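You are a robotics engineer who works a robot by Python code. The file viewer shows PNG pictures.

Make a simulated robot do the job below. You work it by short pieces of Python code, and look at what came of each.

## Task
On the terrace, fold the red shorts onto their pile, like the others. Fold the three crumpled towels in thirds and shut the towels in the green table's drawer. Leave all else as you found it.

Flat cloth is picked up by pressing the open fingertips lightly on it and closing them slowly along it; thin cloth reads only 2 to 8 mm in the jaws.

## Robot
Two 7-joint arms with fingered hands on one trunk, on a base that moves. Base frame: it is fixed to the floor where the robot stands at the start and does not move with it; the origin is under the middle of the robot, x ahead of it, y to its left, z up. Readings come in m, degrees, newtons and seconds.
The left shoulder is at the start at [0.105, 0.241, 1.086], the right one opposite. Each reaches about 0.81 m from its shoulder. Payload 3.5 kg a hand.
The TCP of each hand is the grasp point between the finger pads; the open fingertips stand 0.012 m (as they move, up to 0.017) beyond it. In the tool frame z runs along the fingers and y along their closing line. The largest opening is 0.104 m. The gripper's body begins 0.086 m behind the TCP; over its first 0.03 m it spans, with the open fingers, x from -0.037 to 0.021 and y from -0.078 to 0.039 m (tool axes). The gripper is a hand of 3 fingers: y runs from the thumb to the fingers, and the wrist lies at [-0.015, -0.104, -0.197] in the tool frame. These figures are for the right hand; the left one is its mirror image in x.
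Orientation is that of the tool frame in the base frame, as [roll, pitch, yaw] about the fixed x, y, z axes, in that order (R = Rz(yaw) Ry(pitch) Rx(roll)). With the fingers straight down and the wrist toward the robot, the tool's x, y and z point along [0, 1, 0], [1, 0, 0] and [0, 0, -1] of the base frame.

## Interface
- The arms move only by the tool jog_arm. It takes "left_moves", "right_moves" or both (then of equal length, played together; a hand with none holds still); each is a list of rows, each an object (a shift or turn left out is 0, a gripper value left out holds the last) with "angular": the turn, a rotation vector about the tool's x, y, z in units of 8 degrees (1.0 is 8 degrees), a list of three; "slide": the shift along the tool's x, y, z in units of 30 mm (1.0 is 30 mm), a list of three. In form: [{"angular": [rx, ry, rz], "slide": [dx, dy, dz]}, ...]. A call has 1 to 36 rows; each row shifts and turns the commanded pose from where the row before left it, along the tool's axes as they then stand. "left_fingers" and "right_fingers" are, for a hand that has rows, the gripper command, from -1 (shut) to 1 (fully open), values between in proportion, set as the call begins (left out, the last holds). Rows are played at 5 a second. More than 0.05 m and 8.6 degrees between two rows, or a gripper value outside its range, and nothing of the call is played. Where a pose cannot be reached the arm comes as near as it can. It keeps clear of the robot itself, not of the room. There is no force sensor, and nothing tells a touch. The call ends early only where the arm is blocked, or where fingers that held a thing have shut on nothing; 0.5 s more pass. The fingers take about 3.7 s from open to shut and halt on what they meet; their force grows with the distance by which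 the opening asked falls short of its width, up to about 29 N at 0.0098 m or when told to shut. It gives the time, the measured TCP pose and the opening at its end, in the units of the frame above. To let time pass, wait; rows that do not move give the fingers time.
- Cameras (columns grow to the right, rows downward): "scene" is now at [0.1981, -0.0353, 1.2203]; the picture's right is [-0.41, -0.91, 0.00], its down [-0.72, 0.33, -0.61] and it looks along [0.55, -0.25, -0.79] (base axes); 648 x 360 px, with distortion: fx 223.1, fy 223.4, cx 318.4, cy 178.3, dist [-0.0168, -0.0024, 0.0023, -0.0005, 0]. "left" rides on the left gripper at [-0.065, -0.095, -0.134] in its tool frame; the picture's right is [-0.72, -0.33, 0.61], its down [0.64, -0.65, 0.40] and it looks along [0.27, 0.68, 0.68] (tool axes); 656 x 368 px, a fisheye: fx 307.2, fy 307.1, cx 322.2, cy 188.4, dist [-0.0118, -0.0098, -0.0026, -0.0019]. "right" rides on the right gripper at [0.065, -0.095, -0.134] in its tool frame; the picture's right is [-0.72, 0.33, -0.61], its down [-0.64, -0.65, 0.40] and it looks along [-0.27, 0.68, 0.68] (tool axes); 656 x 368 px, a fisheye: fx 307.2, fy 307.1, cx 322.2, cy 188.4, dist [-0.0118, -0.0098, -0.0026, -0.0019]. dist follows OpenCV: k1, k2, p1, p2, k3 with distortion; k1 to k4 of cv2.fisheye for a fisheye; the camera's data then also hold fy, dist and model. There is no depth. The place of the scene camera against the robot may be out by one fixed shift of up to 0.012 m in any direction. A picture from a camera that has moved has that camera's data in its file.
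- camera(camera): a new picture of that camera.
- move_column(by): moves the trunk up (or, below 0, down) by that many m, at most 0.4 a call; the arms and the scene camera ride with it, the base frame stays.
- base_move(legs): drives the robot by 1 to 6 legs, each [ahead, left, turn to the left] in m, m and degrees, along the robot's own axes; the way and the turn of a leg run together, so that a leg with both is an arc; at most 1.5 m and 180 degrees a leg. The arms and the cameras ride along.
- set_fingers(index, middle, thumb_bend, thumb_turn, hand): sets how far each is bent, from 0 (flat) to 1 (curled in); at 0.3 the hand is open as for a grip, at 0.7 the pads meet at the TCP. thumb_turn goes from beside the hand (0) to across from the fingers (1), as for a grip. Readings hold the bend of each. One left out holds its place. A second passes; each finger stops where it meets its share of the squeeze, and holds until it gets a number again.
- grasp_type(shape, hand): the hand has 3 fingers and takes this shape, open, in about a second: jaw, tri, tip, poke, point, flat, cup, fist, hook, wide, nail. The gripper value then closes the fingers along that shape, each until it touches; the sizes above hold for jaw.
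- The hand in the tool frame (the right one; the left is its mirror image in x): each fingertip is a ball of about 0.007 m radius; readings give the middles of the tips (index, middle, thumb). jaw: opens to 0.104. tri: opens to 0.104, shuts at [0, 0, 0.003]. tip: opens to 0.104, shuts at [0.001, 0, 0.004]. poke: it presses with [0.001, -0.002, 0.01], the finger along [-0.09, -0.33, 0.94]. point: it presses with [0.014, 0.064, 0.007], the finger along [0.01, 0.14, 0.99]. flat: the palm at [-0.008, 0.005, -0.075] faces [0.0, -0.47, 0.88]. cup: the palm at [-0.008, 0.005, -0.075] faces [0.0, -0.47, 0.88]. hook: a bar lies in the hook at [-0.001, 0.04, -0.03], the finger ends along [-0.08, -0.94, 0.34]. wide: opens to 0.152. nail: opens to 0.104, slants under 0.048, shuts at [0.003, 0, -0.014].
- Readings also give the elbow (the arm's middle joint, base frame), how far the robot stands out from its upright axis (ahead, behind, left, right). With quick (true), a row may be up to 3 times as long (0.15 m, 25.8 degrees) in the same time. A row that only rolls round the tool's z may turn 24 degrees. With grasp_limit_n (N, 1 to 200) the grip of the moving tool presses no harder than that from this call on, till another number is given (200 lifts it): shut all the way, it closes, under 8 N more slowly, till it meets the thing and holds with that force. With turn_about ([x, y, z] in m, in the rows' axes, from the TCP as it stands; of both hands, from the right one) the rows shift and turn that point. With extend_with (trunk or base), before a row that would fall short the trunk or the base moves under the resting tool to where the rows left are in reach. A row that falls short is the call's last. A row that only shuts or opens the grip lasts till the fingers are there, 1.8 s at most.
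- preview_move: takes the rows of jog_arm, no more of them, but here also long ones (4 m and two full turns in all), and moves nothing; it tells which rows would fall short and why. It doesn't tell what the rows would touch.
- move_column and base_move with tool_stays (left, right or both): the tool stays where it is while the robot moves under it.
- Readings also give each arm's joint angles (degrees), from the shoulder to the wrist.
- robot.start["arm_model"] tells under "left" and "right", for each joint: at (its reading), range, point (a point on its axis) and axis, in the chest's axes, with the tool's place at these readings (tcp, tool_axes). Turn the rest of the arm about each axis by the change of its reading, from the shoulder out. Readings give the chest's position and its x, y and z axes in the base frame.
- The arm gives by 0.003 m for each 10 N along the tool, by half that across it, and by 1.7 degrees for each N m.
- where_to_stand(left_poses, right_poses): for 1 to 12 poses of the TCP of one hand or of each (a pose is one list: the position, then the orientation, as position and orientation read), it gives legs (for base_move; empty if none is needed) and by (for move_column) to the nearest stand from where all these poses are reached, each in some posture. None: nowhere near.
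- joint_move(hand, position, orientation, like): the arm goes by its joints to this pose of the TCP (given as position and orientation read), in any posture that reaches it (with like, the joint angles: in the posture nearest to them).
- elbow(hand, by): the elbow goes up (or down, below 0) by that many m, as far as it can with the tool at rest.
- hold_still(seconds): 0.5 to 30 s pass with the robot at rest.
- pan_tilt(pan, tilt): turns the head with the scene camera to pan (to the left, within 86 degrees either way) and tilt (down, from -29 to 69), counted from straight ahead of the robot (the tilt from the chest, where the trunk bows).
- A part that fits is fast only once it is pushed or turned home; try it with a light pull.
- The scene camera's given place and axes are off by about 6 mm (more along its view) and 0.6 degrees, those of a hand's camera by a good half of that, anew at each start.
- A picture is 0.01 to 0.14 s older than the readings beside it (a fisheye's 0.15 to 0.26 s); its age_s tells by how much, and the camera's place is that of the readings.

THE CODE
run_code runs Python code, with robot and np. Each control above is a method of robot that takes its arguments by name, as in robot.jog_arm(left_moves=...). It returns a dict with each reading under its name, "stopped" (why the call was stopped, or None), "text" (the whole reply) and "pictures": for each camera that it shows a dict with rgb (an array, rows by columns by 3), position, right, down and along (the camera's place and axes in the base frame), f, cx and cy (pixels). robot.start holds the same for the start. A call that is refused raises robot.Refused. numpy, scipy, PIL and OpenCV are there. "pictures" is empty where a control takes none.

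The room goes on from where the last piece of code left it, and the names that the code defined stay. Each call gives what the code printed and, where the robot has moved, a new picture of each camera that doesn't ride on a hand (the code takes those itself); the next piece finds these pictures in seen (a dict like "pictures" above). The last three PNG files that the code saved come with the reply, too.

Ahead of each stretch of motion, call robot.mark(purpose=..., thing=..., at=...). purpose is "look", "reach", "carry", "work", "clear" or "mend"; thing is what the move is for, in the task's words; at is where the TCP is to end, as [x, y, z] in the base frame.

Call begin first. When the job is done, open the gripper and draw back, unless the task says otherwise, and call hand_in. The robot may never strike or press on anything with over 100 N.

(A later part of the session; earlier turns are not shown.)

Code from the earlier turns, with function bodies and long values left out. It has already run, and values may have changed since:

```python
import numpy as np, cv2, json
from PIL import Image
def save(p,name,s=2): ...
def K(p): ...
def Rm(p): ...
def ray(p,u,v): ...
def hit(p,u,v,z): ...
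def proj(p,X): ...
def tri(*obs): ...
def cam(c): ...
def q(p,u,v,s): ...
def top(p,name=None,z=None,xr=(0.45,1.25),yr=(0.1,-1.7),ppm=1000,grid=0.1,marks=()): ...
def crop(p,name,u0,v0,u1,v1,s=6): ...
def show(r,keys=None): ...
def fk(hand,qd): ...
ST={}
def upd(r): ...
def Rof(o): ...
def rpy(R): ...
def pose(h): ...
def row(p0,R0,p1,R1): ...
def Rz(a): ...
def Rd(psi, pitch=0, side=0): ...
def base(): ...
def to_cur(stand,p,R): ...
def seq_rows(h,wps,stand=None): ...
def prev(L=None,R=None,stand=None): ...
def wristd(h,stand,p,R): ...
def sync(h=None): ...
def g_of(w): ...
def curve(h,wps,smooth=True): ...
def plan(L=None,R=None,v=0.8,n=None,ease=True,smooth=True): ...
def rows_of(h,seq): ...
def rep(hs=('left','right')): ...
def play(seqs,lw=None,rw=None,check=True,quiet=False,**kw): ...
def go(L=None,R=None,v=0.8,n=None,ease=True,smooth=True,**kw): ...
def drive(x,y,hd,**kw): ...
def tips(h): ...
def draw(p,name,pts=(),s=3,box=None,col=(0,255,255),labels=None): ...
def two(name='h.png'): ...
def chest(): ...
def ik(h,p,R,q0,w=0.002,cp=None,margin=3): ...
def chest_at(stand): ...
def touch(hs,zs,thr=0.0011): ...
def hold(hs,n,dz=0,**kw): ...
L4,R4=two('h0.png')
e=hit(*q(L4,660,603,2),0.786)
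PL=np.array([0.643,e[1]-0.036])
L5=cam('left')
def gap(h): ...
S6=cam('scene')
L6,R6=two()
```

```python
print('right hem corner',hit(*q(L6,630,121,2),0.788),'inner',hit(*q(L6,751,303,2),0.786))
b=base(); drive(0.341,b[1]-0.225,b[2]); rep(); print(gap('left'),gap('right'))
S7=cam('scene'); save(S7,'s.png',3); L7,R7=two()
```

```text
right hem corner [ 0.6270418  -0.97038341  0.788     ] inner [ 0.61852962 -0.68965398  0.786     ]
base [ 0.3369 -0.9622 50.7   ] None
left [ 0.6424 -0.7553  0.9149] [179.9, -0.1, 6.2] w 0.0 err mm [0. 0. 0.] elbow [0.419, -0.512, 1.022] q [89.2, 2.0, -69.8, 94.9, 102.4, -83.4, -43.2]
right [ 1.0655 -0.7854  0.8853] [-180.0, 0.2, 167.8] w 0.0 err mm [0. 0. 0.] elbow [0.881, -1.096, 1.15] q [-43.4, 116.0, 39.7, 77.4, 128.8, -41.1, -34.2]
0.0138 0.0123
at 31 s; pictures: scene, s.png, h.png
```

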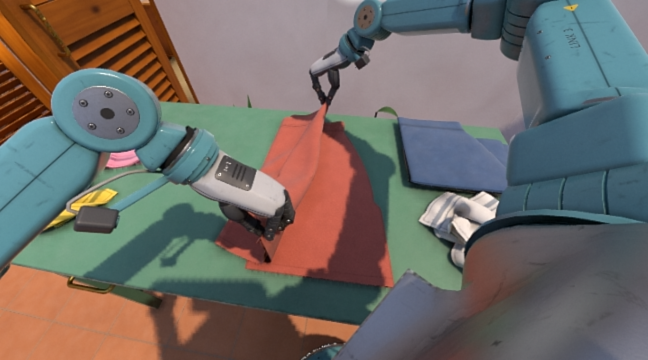

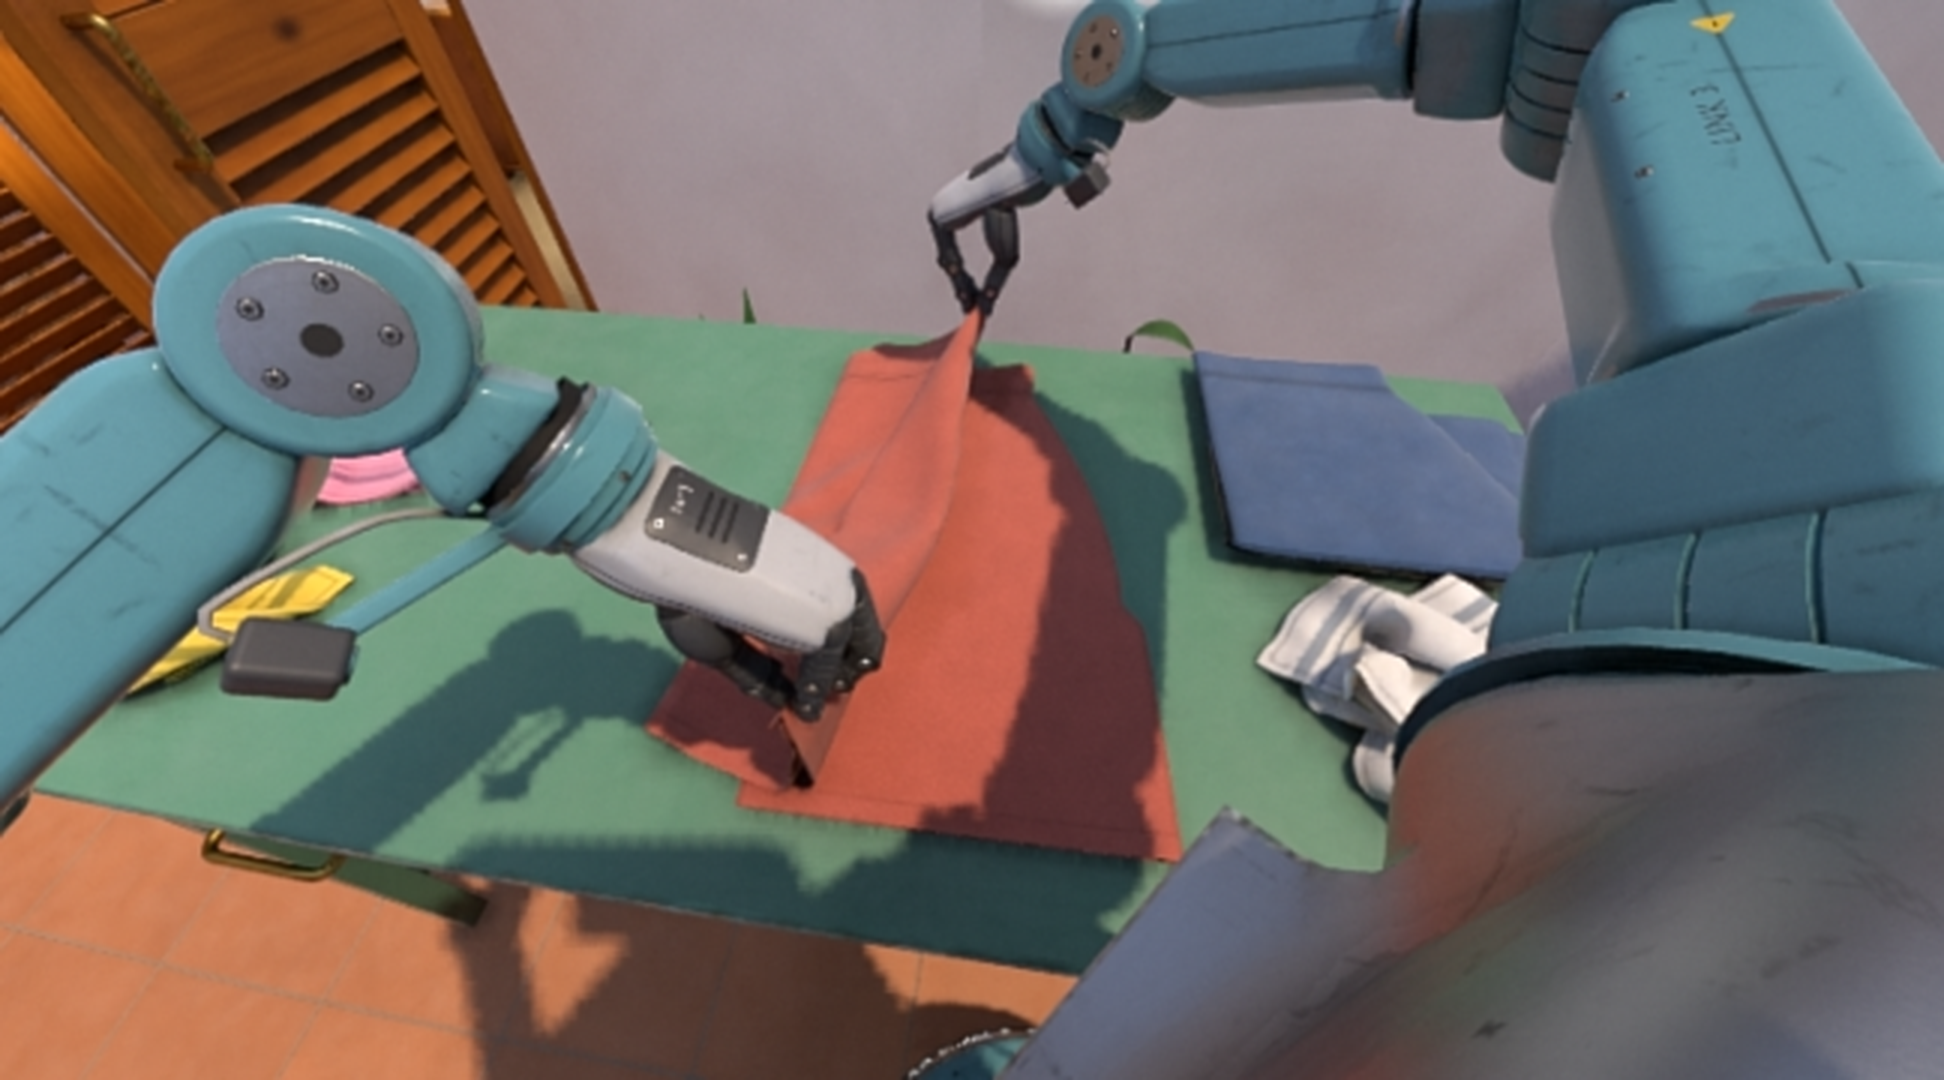

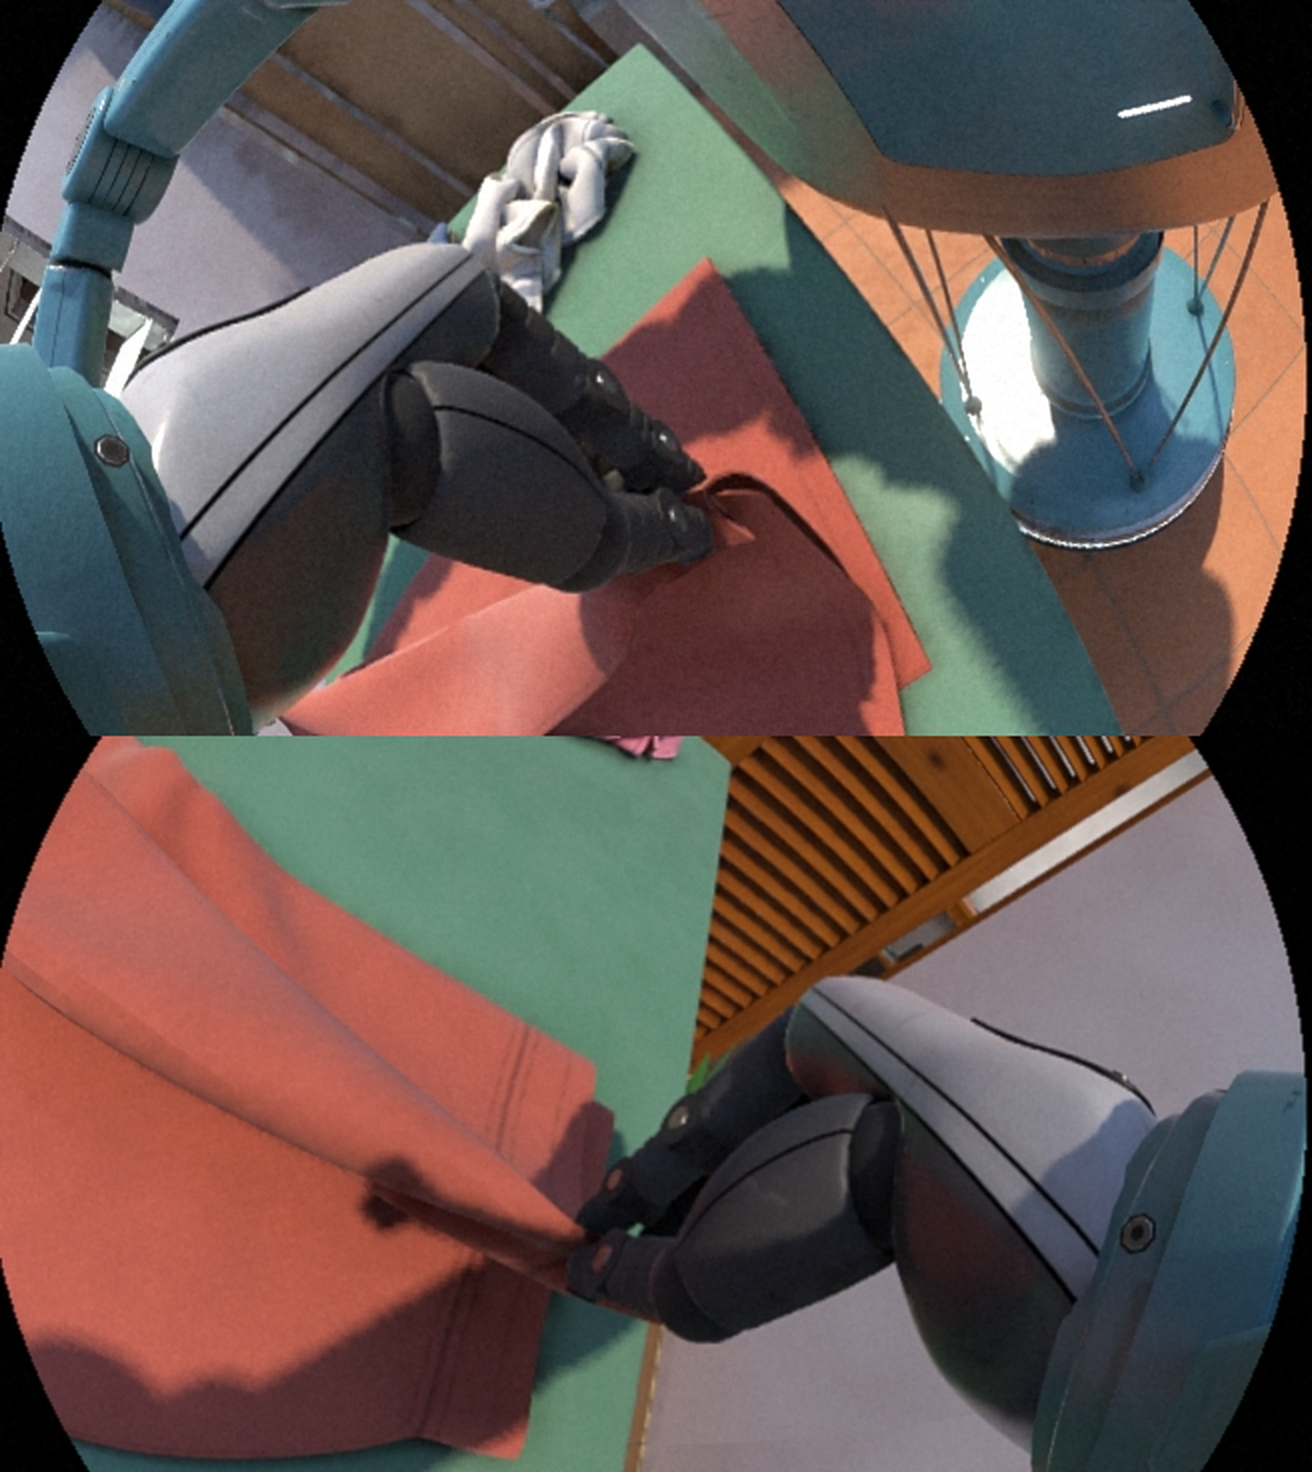

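```python
print('hem R',tri(q(S7,1181,862,3),q(L7,707,257,2)),hit(*q(L7,707,257,2),0.788))
print('waist R',tri(q(S7,1031,366,3),q(R7,520,1459-736,2)),hit(*q(R7,520,1459-736,2),0.797),hit(*q(R7,425,1438-736,2),0.795))
print('fold',hit(*q(R7,596,1068-736,2),0.787),hit(*q(R7,285,872-736,2),0.787))
top(S7,'t.png',xr=(0.5,1.2),yr=(-0.45,-1.45),ppm=1500,grid=0.05)
for s in [None,(0.337,-1.02,47),(0.337,-1.04,47),(0.337,-1.02,43)]:
    print(s,prev([([0.645,-0.87,0.875],Rd(-86)),([0.65,-0.965,0.803],Rd(-88,-10))],[([1.068,-0.82,0.85],Rd(78)),([1.07,-0.85,0.806],Rd(78,10))],s))
```

```text
hem R (array([ 0.6299, -0.9781,  0.7815]), [0.0012, 0.0012]) [ 0.62718432 -0.97007271  0.788     ]
waist R (array([ 1.0908, -0.8494,  0.8041]), [0.001, 0.001]) [ 1.0943258  -0.84996502  0.797     ] [ 1.05576915 -0.8532367   0.795     ]
fold [ 1.08589769 -0.64672671  0.787     ] [ 0.88763824 -0.64851857  0.787     ]
None left hand would fall short: row 2 (row 2: joint 2 at its end (1 is at the shoulder); short by 0.041 m and 3.0 degrees; no clear posture reaches the last pose from here; it does with the base -0.071 m ahead and -0.071 to the left; it does with the tool turned by [-10.0, -11.0, -2.0] degrees about the base axes; with extend_with the robot looks for a place from which the rows are in reach)
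(0.337, -1.02, 47) every row is in reach
(0.337, -1.04, 47) every row is in reach
(0.337, -1.02, 43) every row is in reach
at 31 s; pictures: scene, t.png
```

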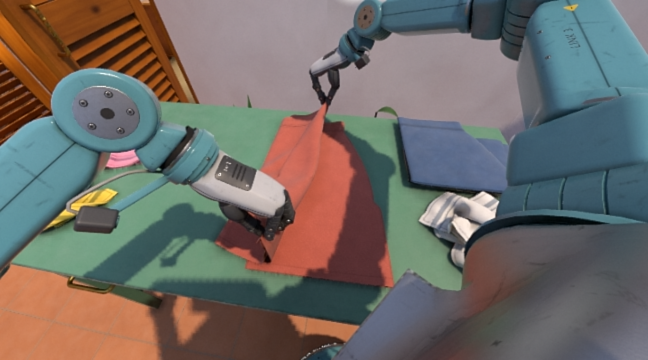

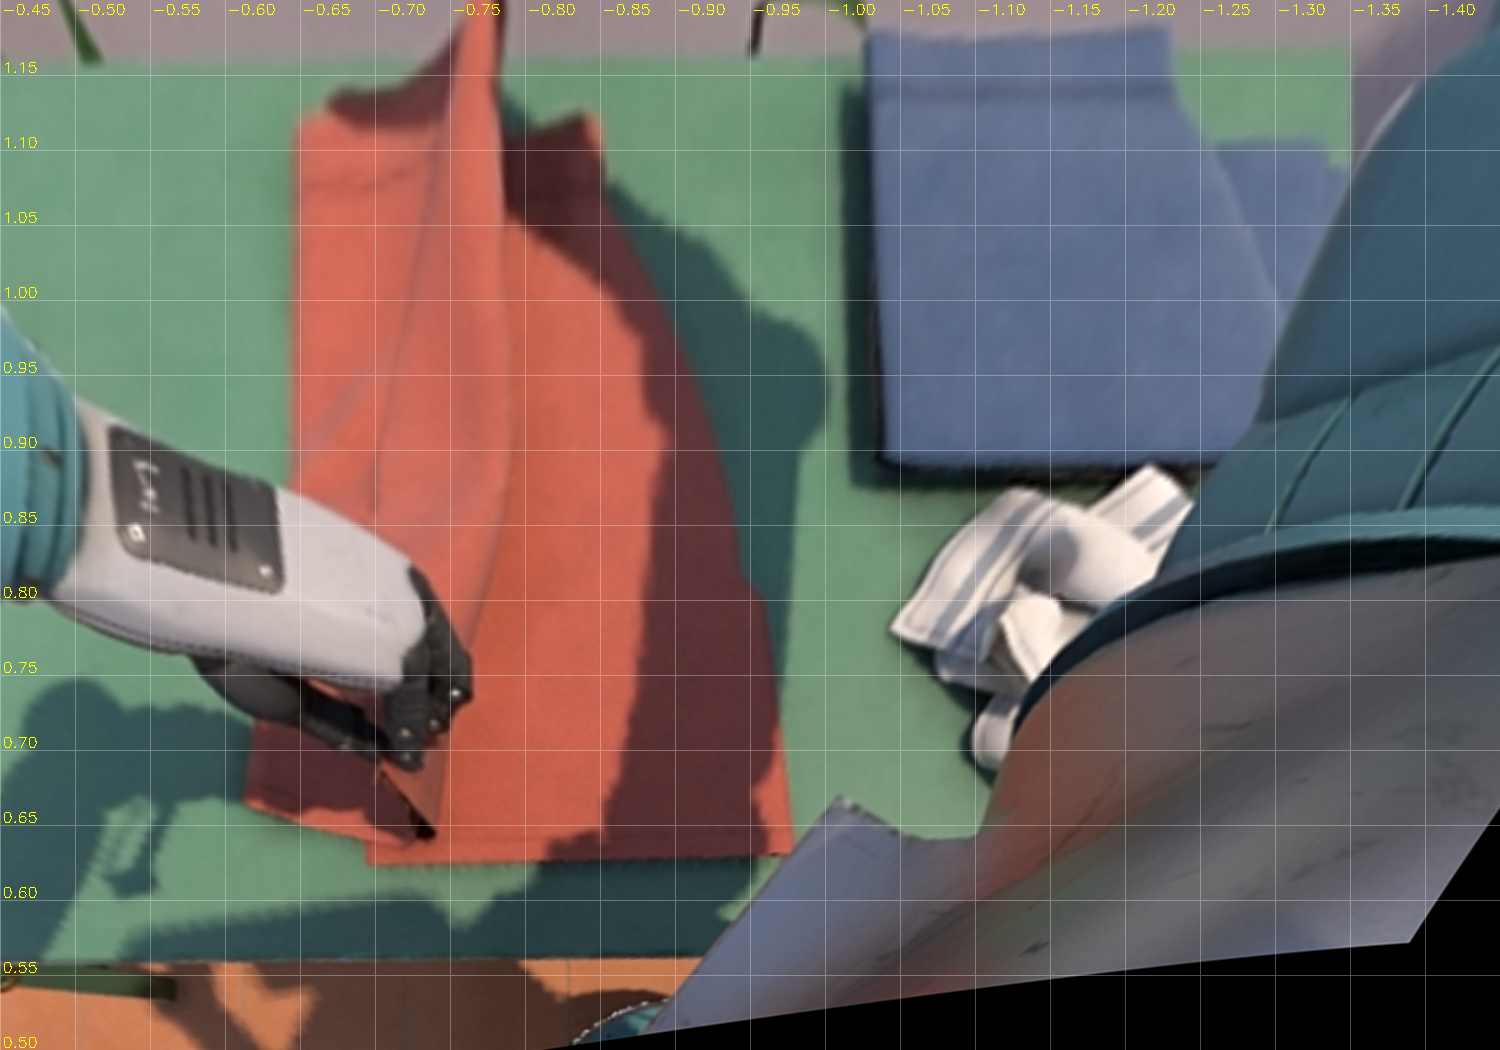

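```python
WL=[([0.640,-0.88,0.872],Rd(-86,-10)),([0.648,-0.950,0.808],Rd(-88,-22))]
WR=[([1.066,-0.812,0.855],Rd(78,14)),([1.068,-0.838,0.812],Rd(78,30))]
ok=None
for s in [(0.337,-1.02,47),(0.337,-1.04,47),(0.337,-1.07,47),(0.337,-1.07,42),(0.337,-1.10,45)]:
    t=prev(WL,WR,s); print(s,t)
    if t=='every row is in reach' and ok is None: ok=s
print(ok)
```

```text
(0.337, -1.02, 47) right hand would fall short: row 2 (row 2: joint 1, 5 at its end (1 is at the shoulder); short by 0.029 m and 9.0 degrees; another posture of the arm reaches the last pose; with extend_with the robot looks for a place from which the rows are in reach)
(0.337, -1.04, 47) right hand would fall short: row 2 (row 2: joint 1, 5 at its end (1 is at the shoulder); short by 0.031 m and 10.0 degrees; another posture of the arm reaches the last pose; with extend_with the robot looks for a place from which the rows are in reach)
(0.337, -1.07, 47) right hand would fall short: row 2 (row 2: joint 1, 5 at its end (1 is at the shoulder); short by 0.033 m and 11.0 degrees; another posture of the arm reaches the last pose; with extend_with the robot looks for a place from which the rows are in reach)
(0.337, -1.07, 42) right hand would fall short: row 2 (row 2: joint 1, 5 at its end (1 is at the shoulder); short by 0.041 m and 13.0 degrees; another posture of the arm reaches the last pose; with extend_with the robot looks for a place from which the rows are in reach)
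(0.337, -1.1, 45) right hand would fall short: row 2 (row 2: joint 1, 5 at its end (1 is at the shoulder); short by 0.04 m and 13.0 degrees; another posture of the arm reaches the last pose; with extend_with the robot looks for a place from which the rows are in reach)
None
at 31 s; pictures: scene
```

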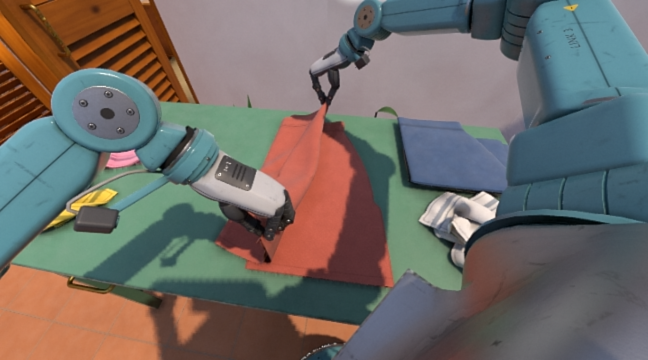

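```python
WR=[([1.066,-0.812,0.855],Rd(78,6)),([1.068,-0.838,0.812],Rd(78,12))]
ok=None
for s in [(0.337,-1.02,47),(0.337,-1.04,47),(0.337,-1.07,47),(0.337,-1.10,48)]:
    t=prev(WL,WR,s); print(s,t)
    if t=='every row is in reach' and ok is None: ok=s
print(ok)
if ok:
    drive(*ok,tool_stays='both')
    r=go(L=WL,R=WR,v=0.5)
    print(gap('left'),gap('right'))
    S8=cam('scene'); L8,R8=two(); top(S8,'t.png',xr=(0.5,1.2),yr=(-0.45,-1.45),ppm=1500,grid=0.05)
```

```text
(0.337, -1.02, 47) every row is in reach
(0.337, -1.04, 47) every row is in reach
(0.337, -1.07, 47) every row is in reach
(0.337, -1.1, 48) every row is in reach
(0.337, -1.02, 47)
base [ 0.3387 -1.0208 47.1   ] None
left [ 0.6475 -0.9497  0.8076] [-157.9, -0.2, 1.9] w 0.0 err mm [-0.5  0.3 -0.4] elbow [0.516, -0.688, 1.023] q [89.9, -22.7, -92.3, 88.7, 83.1, -79.0, -24.0]
right [ 1.0683 -0.8386  0.8126] [168.1, 0.1, 168.0] w 0.0 err mm [ 0.3 -0.6  0.6] elbow [0.881, -1.173, 1.094] q [-67.7, 116.1, 55.6, 75.0, 145.5, -25.6, -57.3]
0.0134 0.0113
at 36 s; pictures: scene, h.png, t.png
```

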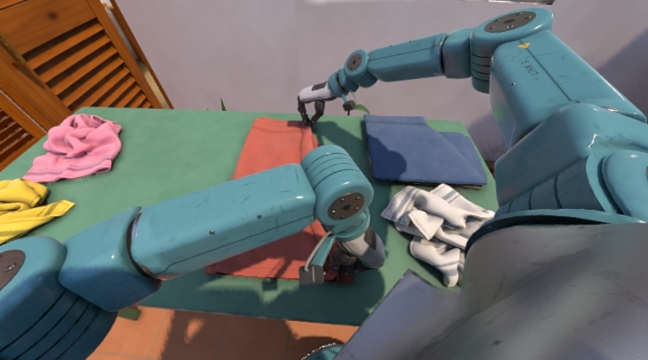

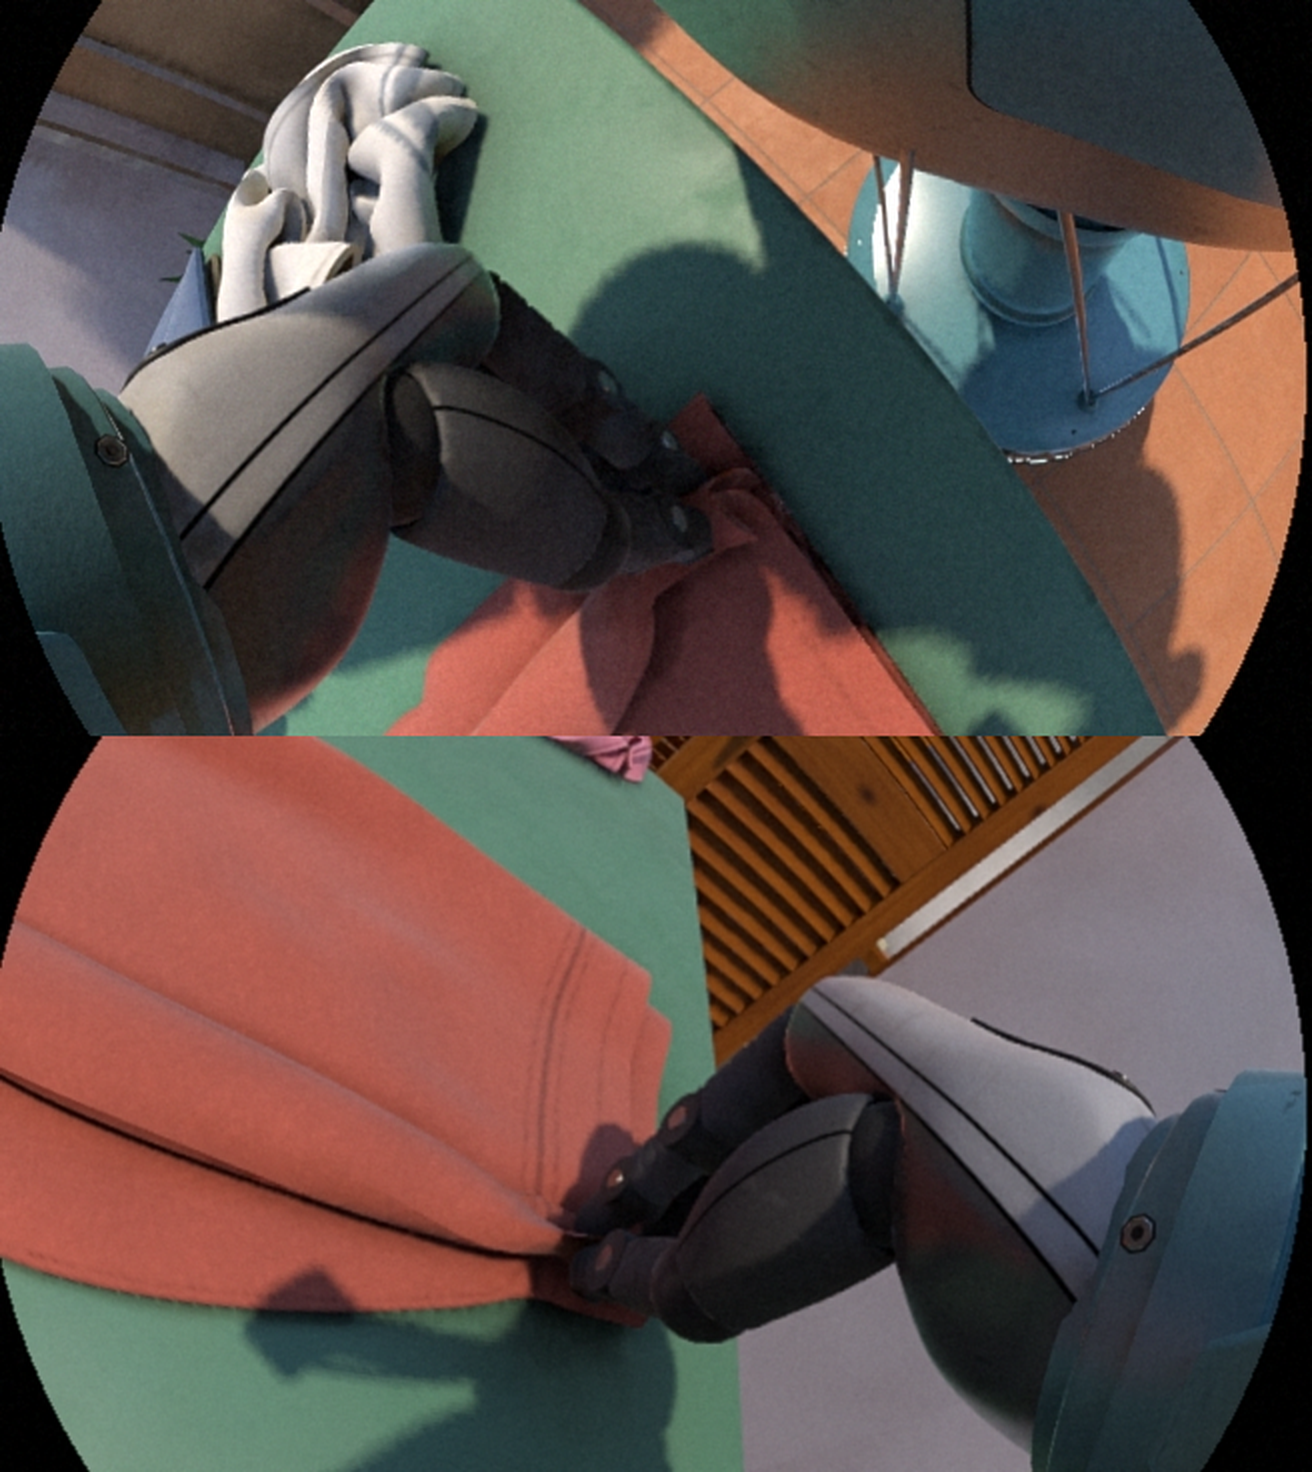

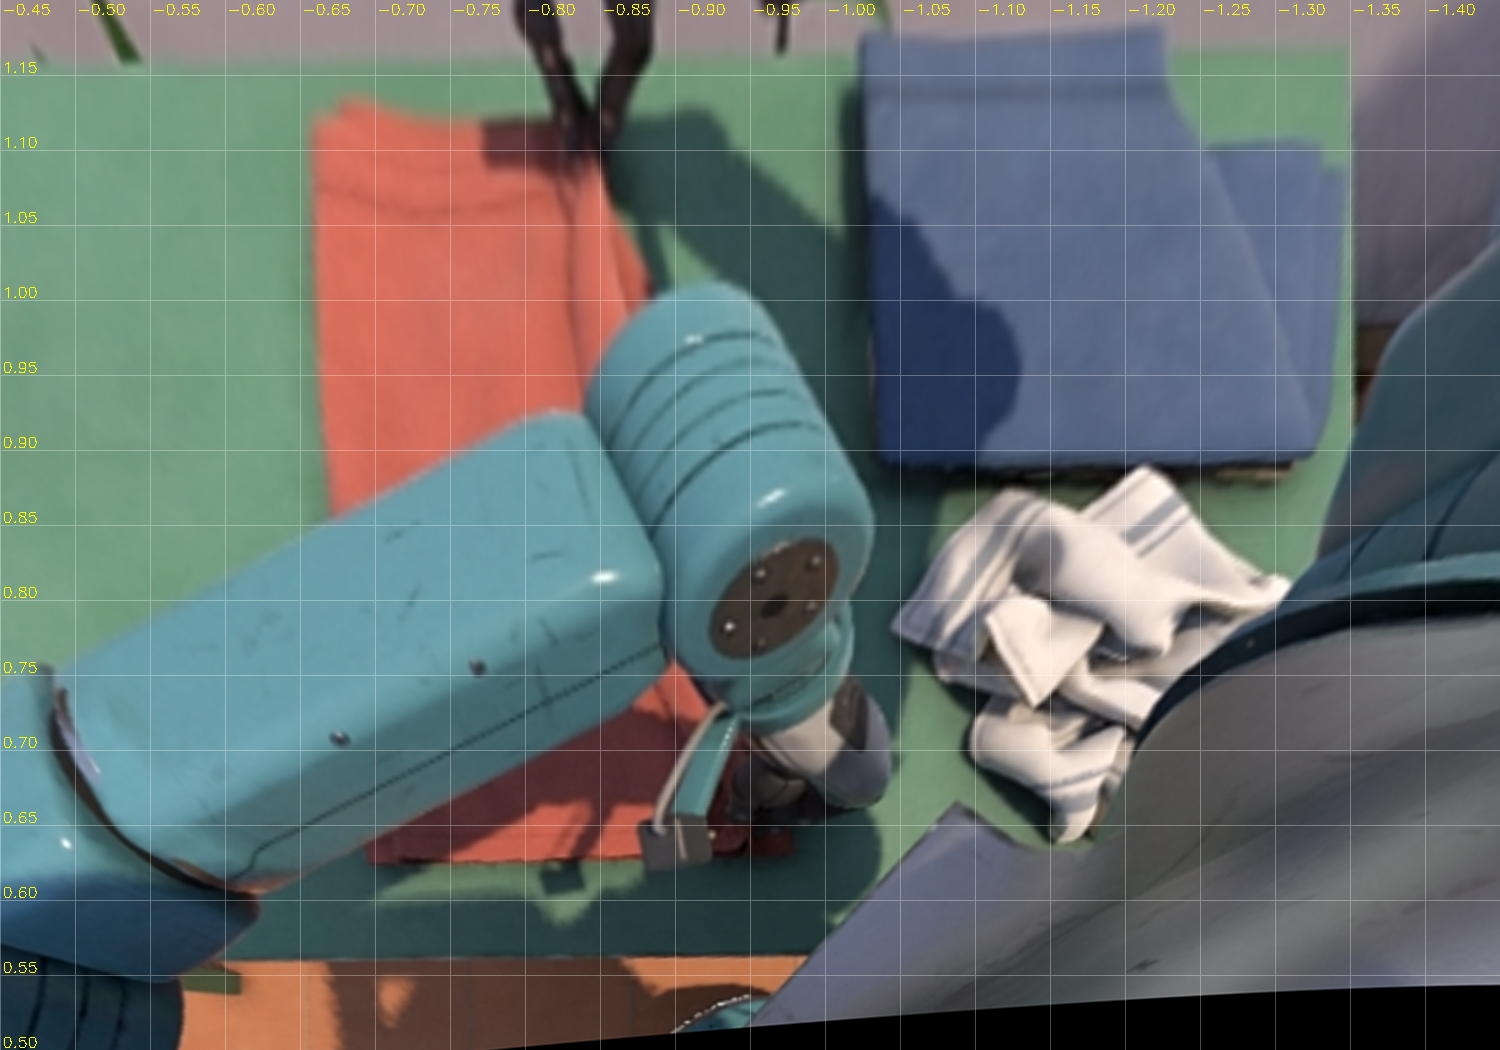

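```python
robot.mark(purpose='clear',thing='red shorts',at=[0.66,-0.90,0.93])
hold(['left','right'],5,dz=0.002,lw=0.03,rw=0.03,quiet=True)
r=go(L=[([0.648,-0.962,0.845],Rd(-88,-14)),([0.66,-0.93,0.92],Rd(-84,0))],R=[([1.066,-0.852,0.85],Rd(78,10)),([1.04,-0.88,0.92],Rd(70,4))],v=0.6,lw=0.046,rw=0.046)
S9=cam('scene'); L9,R9=two(); top(S9,'t.png',xr=(0.5,1.2),yr=(-0.45,-1.45),ppm=1500,grid=0.05)
```

```text
left [ 0.6598 -0.9303  0.9204] [-180.0, 0.0, 5.8] w 0.0453 err mm [-0.2 -0.3  0.4] elbow [0.486, -0.611, 1.086] q [102.8, -7.8, -83.7, 95.3, 108.1, -64.1, -31.3]
right [ 1.0398 -0.881   0.9198] [176.0, 0.2, 160.2] w 0.0451 err mm [-0.2 -1.  -0.2] elbow [0.853, -1.216, 1.179] q [-24.3, 114.7, 24.1, 92.6, 121.6, -33.6, -18.5]
at 39 s; pictures: scene, h.png, t.png
```

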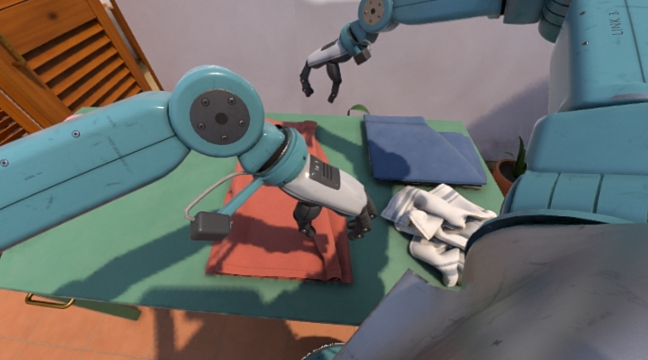

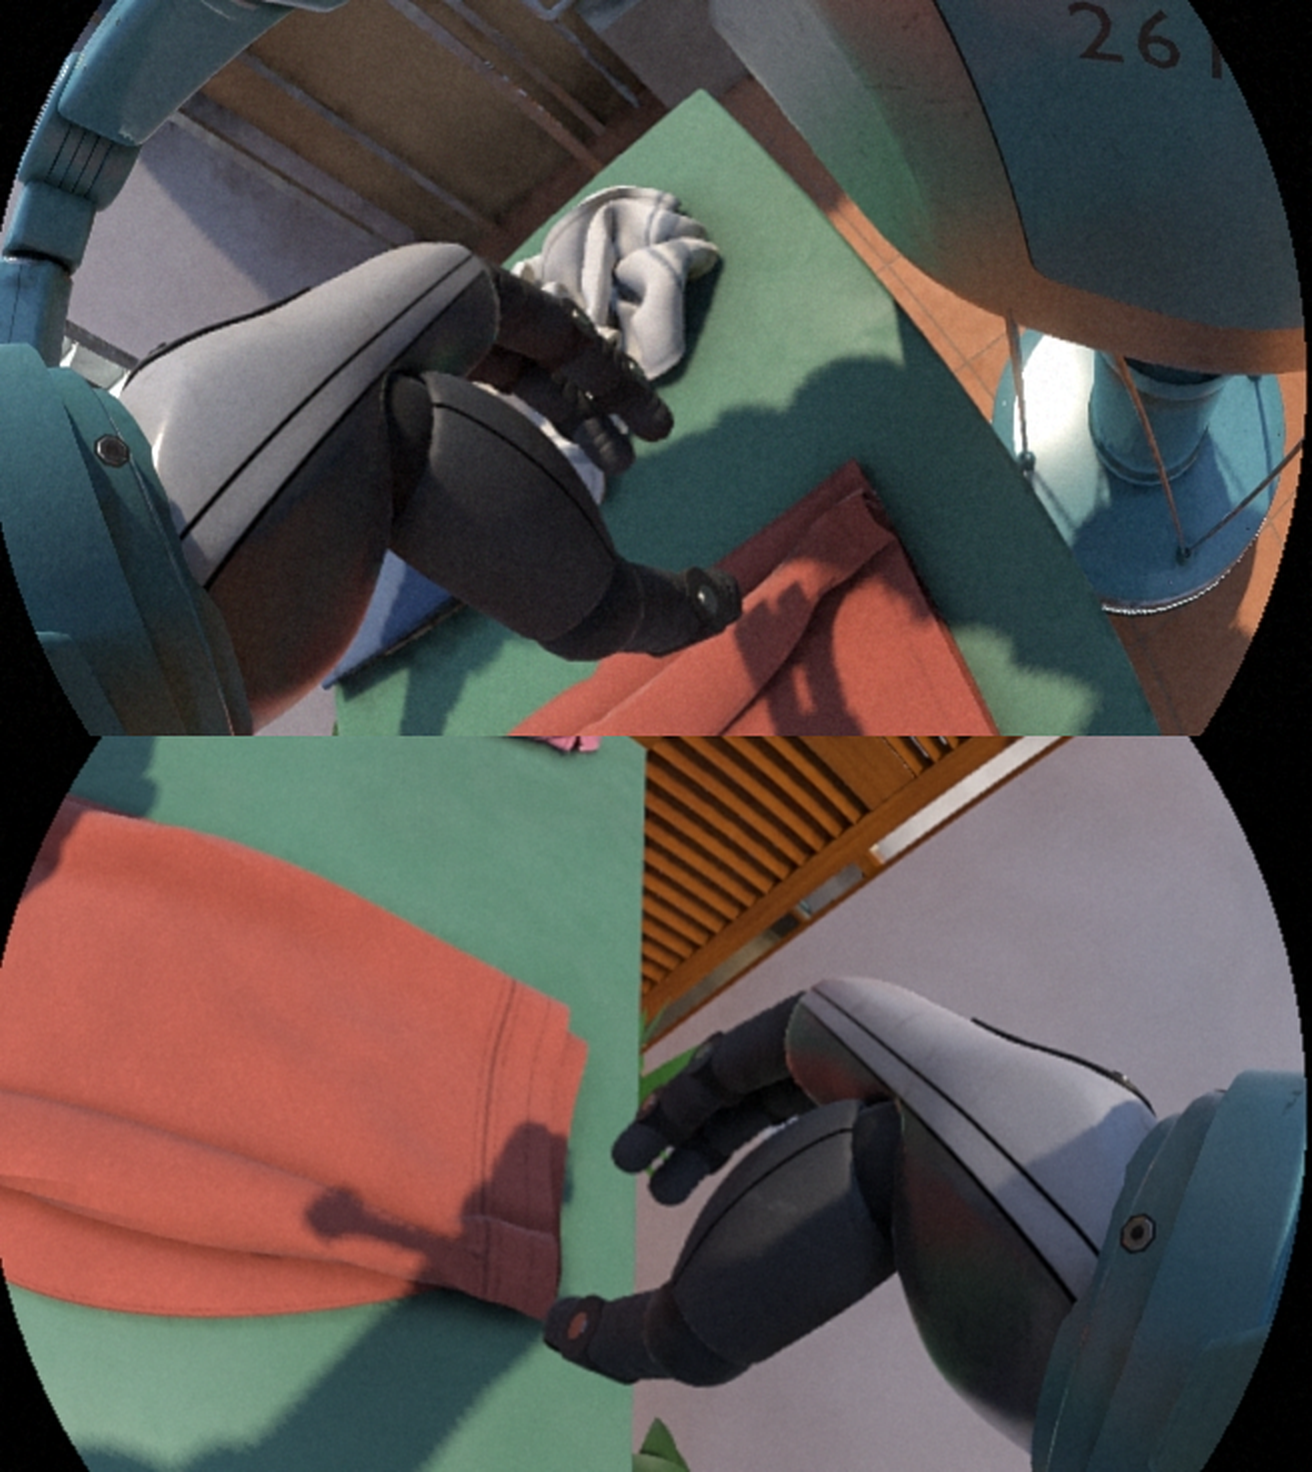

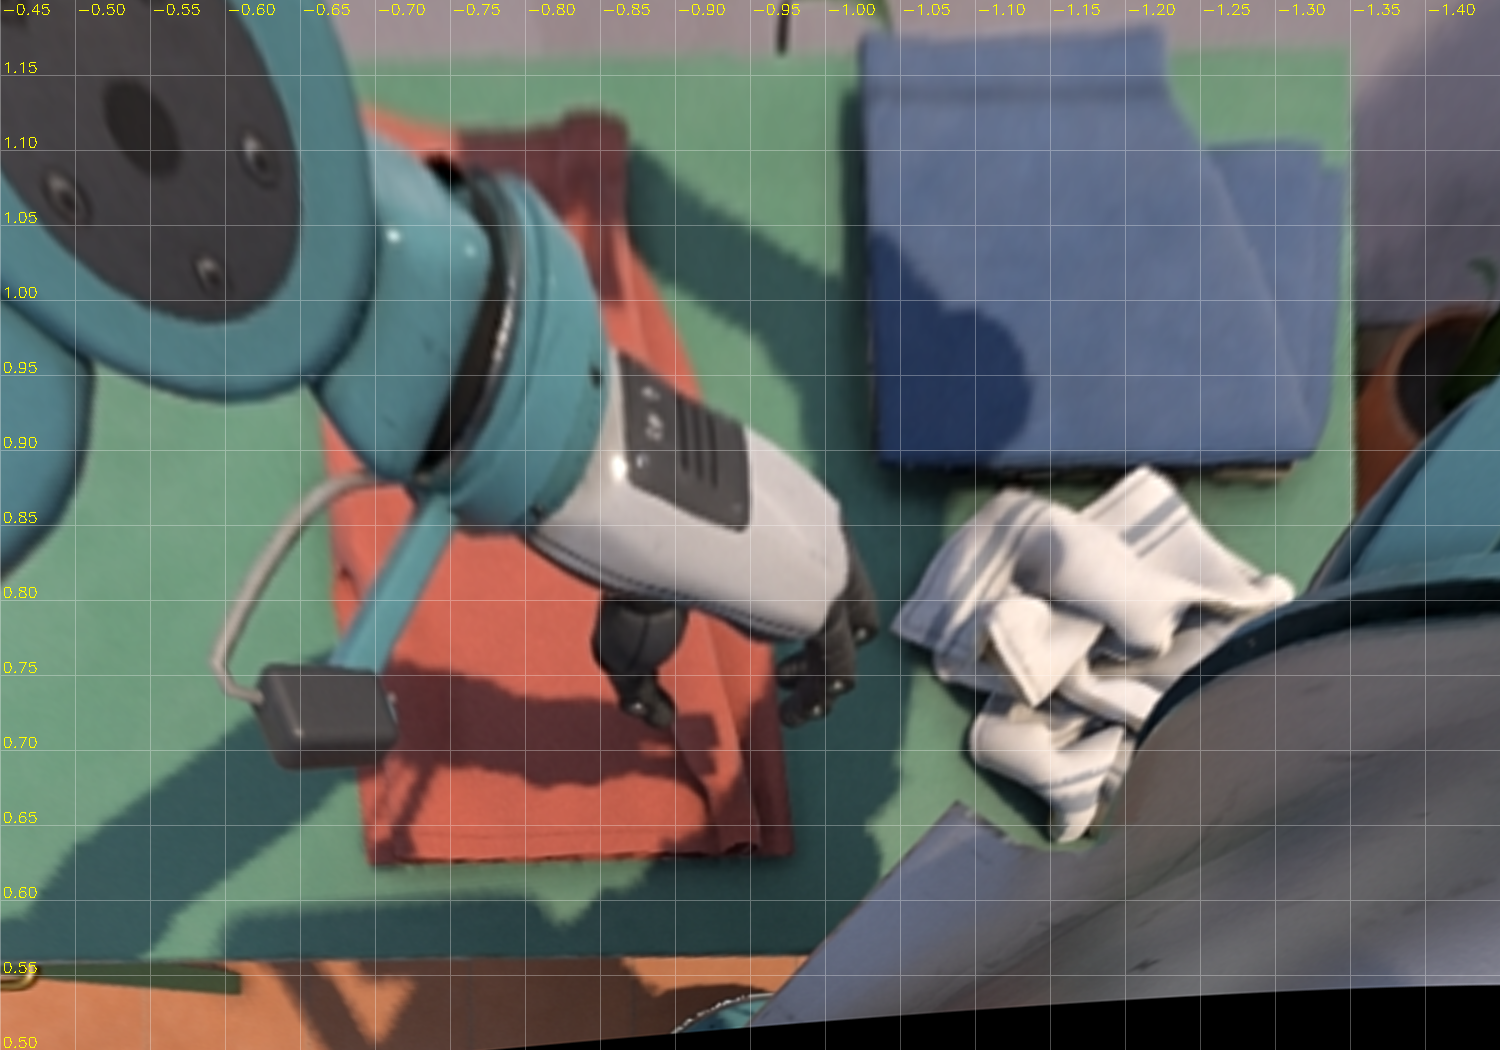

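```python
def enh(im,g=0.7):
    return (255*(im/255.)**g).astype(np.uint8)
top(L9,'tl.png',z=0.792,xr=(0.58,0.88),yr=(-0.78,-1.05),ppm=3000,grid=0.05); top(R9,'tr.png',z=0.792,xr=(0.80,1.15),yr=(-0.62,-1.0),ppm=2571.5,grid=0.05)
a=np.array(Image.open('tl.png')); b=np.array(Image.open('tr.png'))
Image.fromarray(enh(np.hstack([a[:900],b[:900]]))).save('t2.png')
crop(S9,'c.png',200,110,400,300,6)
```

```text
at 39 s; pictures: tr.png, t2.png, c.png
```

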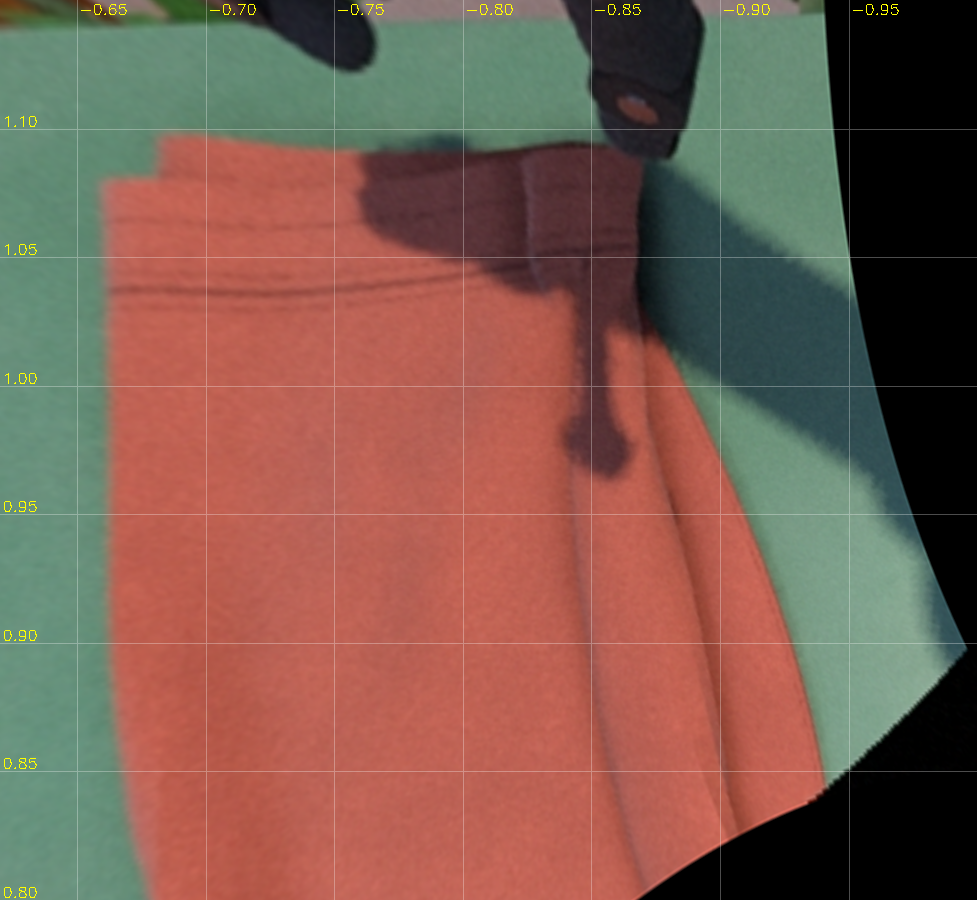

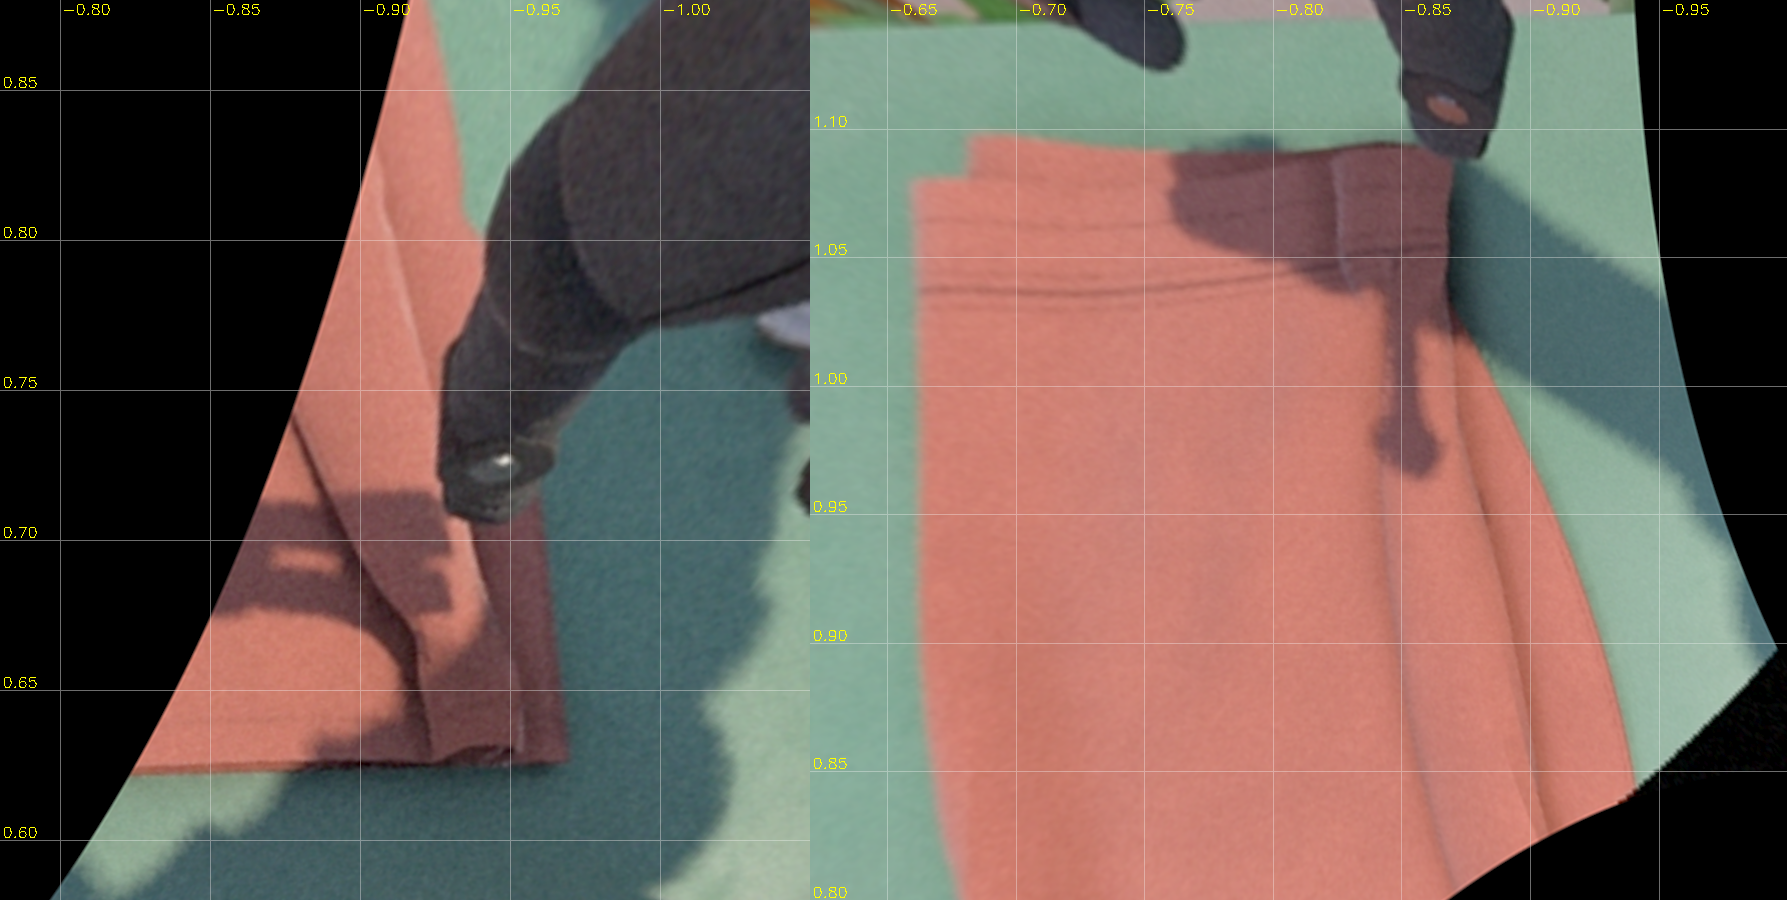

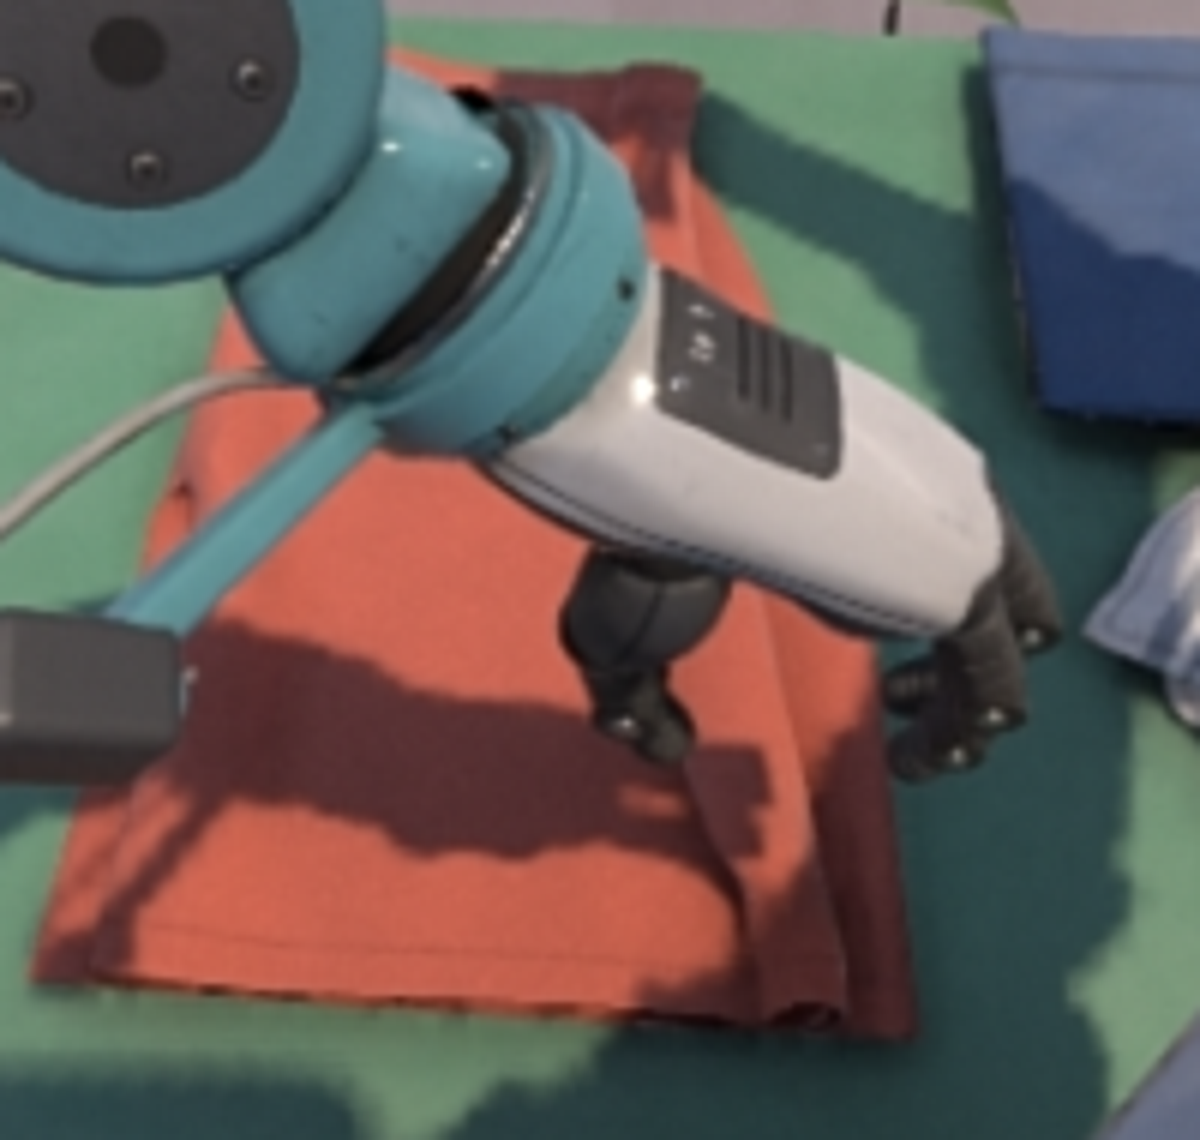

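```python
def qc(p,u,v,u0,v0,s): return (p,u0+(u+.5)/s-.5,v0+(v+.5)/s-.5)
print('bottom corner',tri(qc(S9,914,1034,200,110,6),q(L9,856,461,2)))
print('hook seam corner',tri(qc(S9,764,1010,200,110,6),q(L9,897,537,2)))
print('hook fold',tri(qc(S9,842,1006,200,110,6),q(L9,866,489,2)))
print('seam kink',tri(qc(S9,742,885,200,110,6),q(L9,820,600,2)))
crop(L9,'c.png',330,210,520,368,8)
for z in (0.80,0.801):
    print(prev([([0.70,-0.86,0.83],Rd(-84,0)),([0.70,-0.86,z],Rd(-84,0)),([0.70,-0.99,z],Rd(-84,0))],[([0.92,-0.82,0.83],Rd(70)),([0.92,-0.82,z],Rd(70)),([0.92,-0.95,z],Rd(70))]))
```

```text
bottom corner (array([ 0.6318, -0.978 ,  0.7718]), [0.0029, 0.0029])
hook seam corner (array([ 0.631 , -0.9291,  0.782 ]), [0.0043, 0.0043])
hook fold (array([ 0.6313, -0.9531,  0.7934]), [0.0038, 0.0038])
seam kink (array([ 0.6751, -0.9209,  0.7773]), [0.0007, 0.0007])
every row is in reach
every row is in reach
at 39 s; pictures: scene, c.png
```

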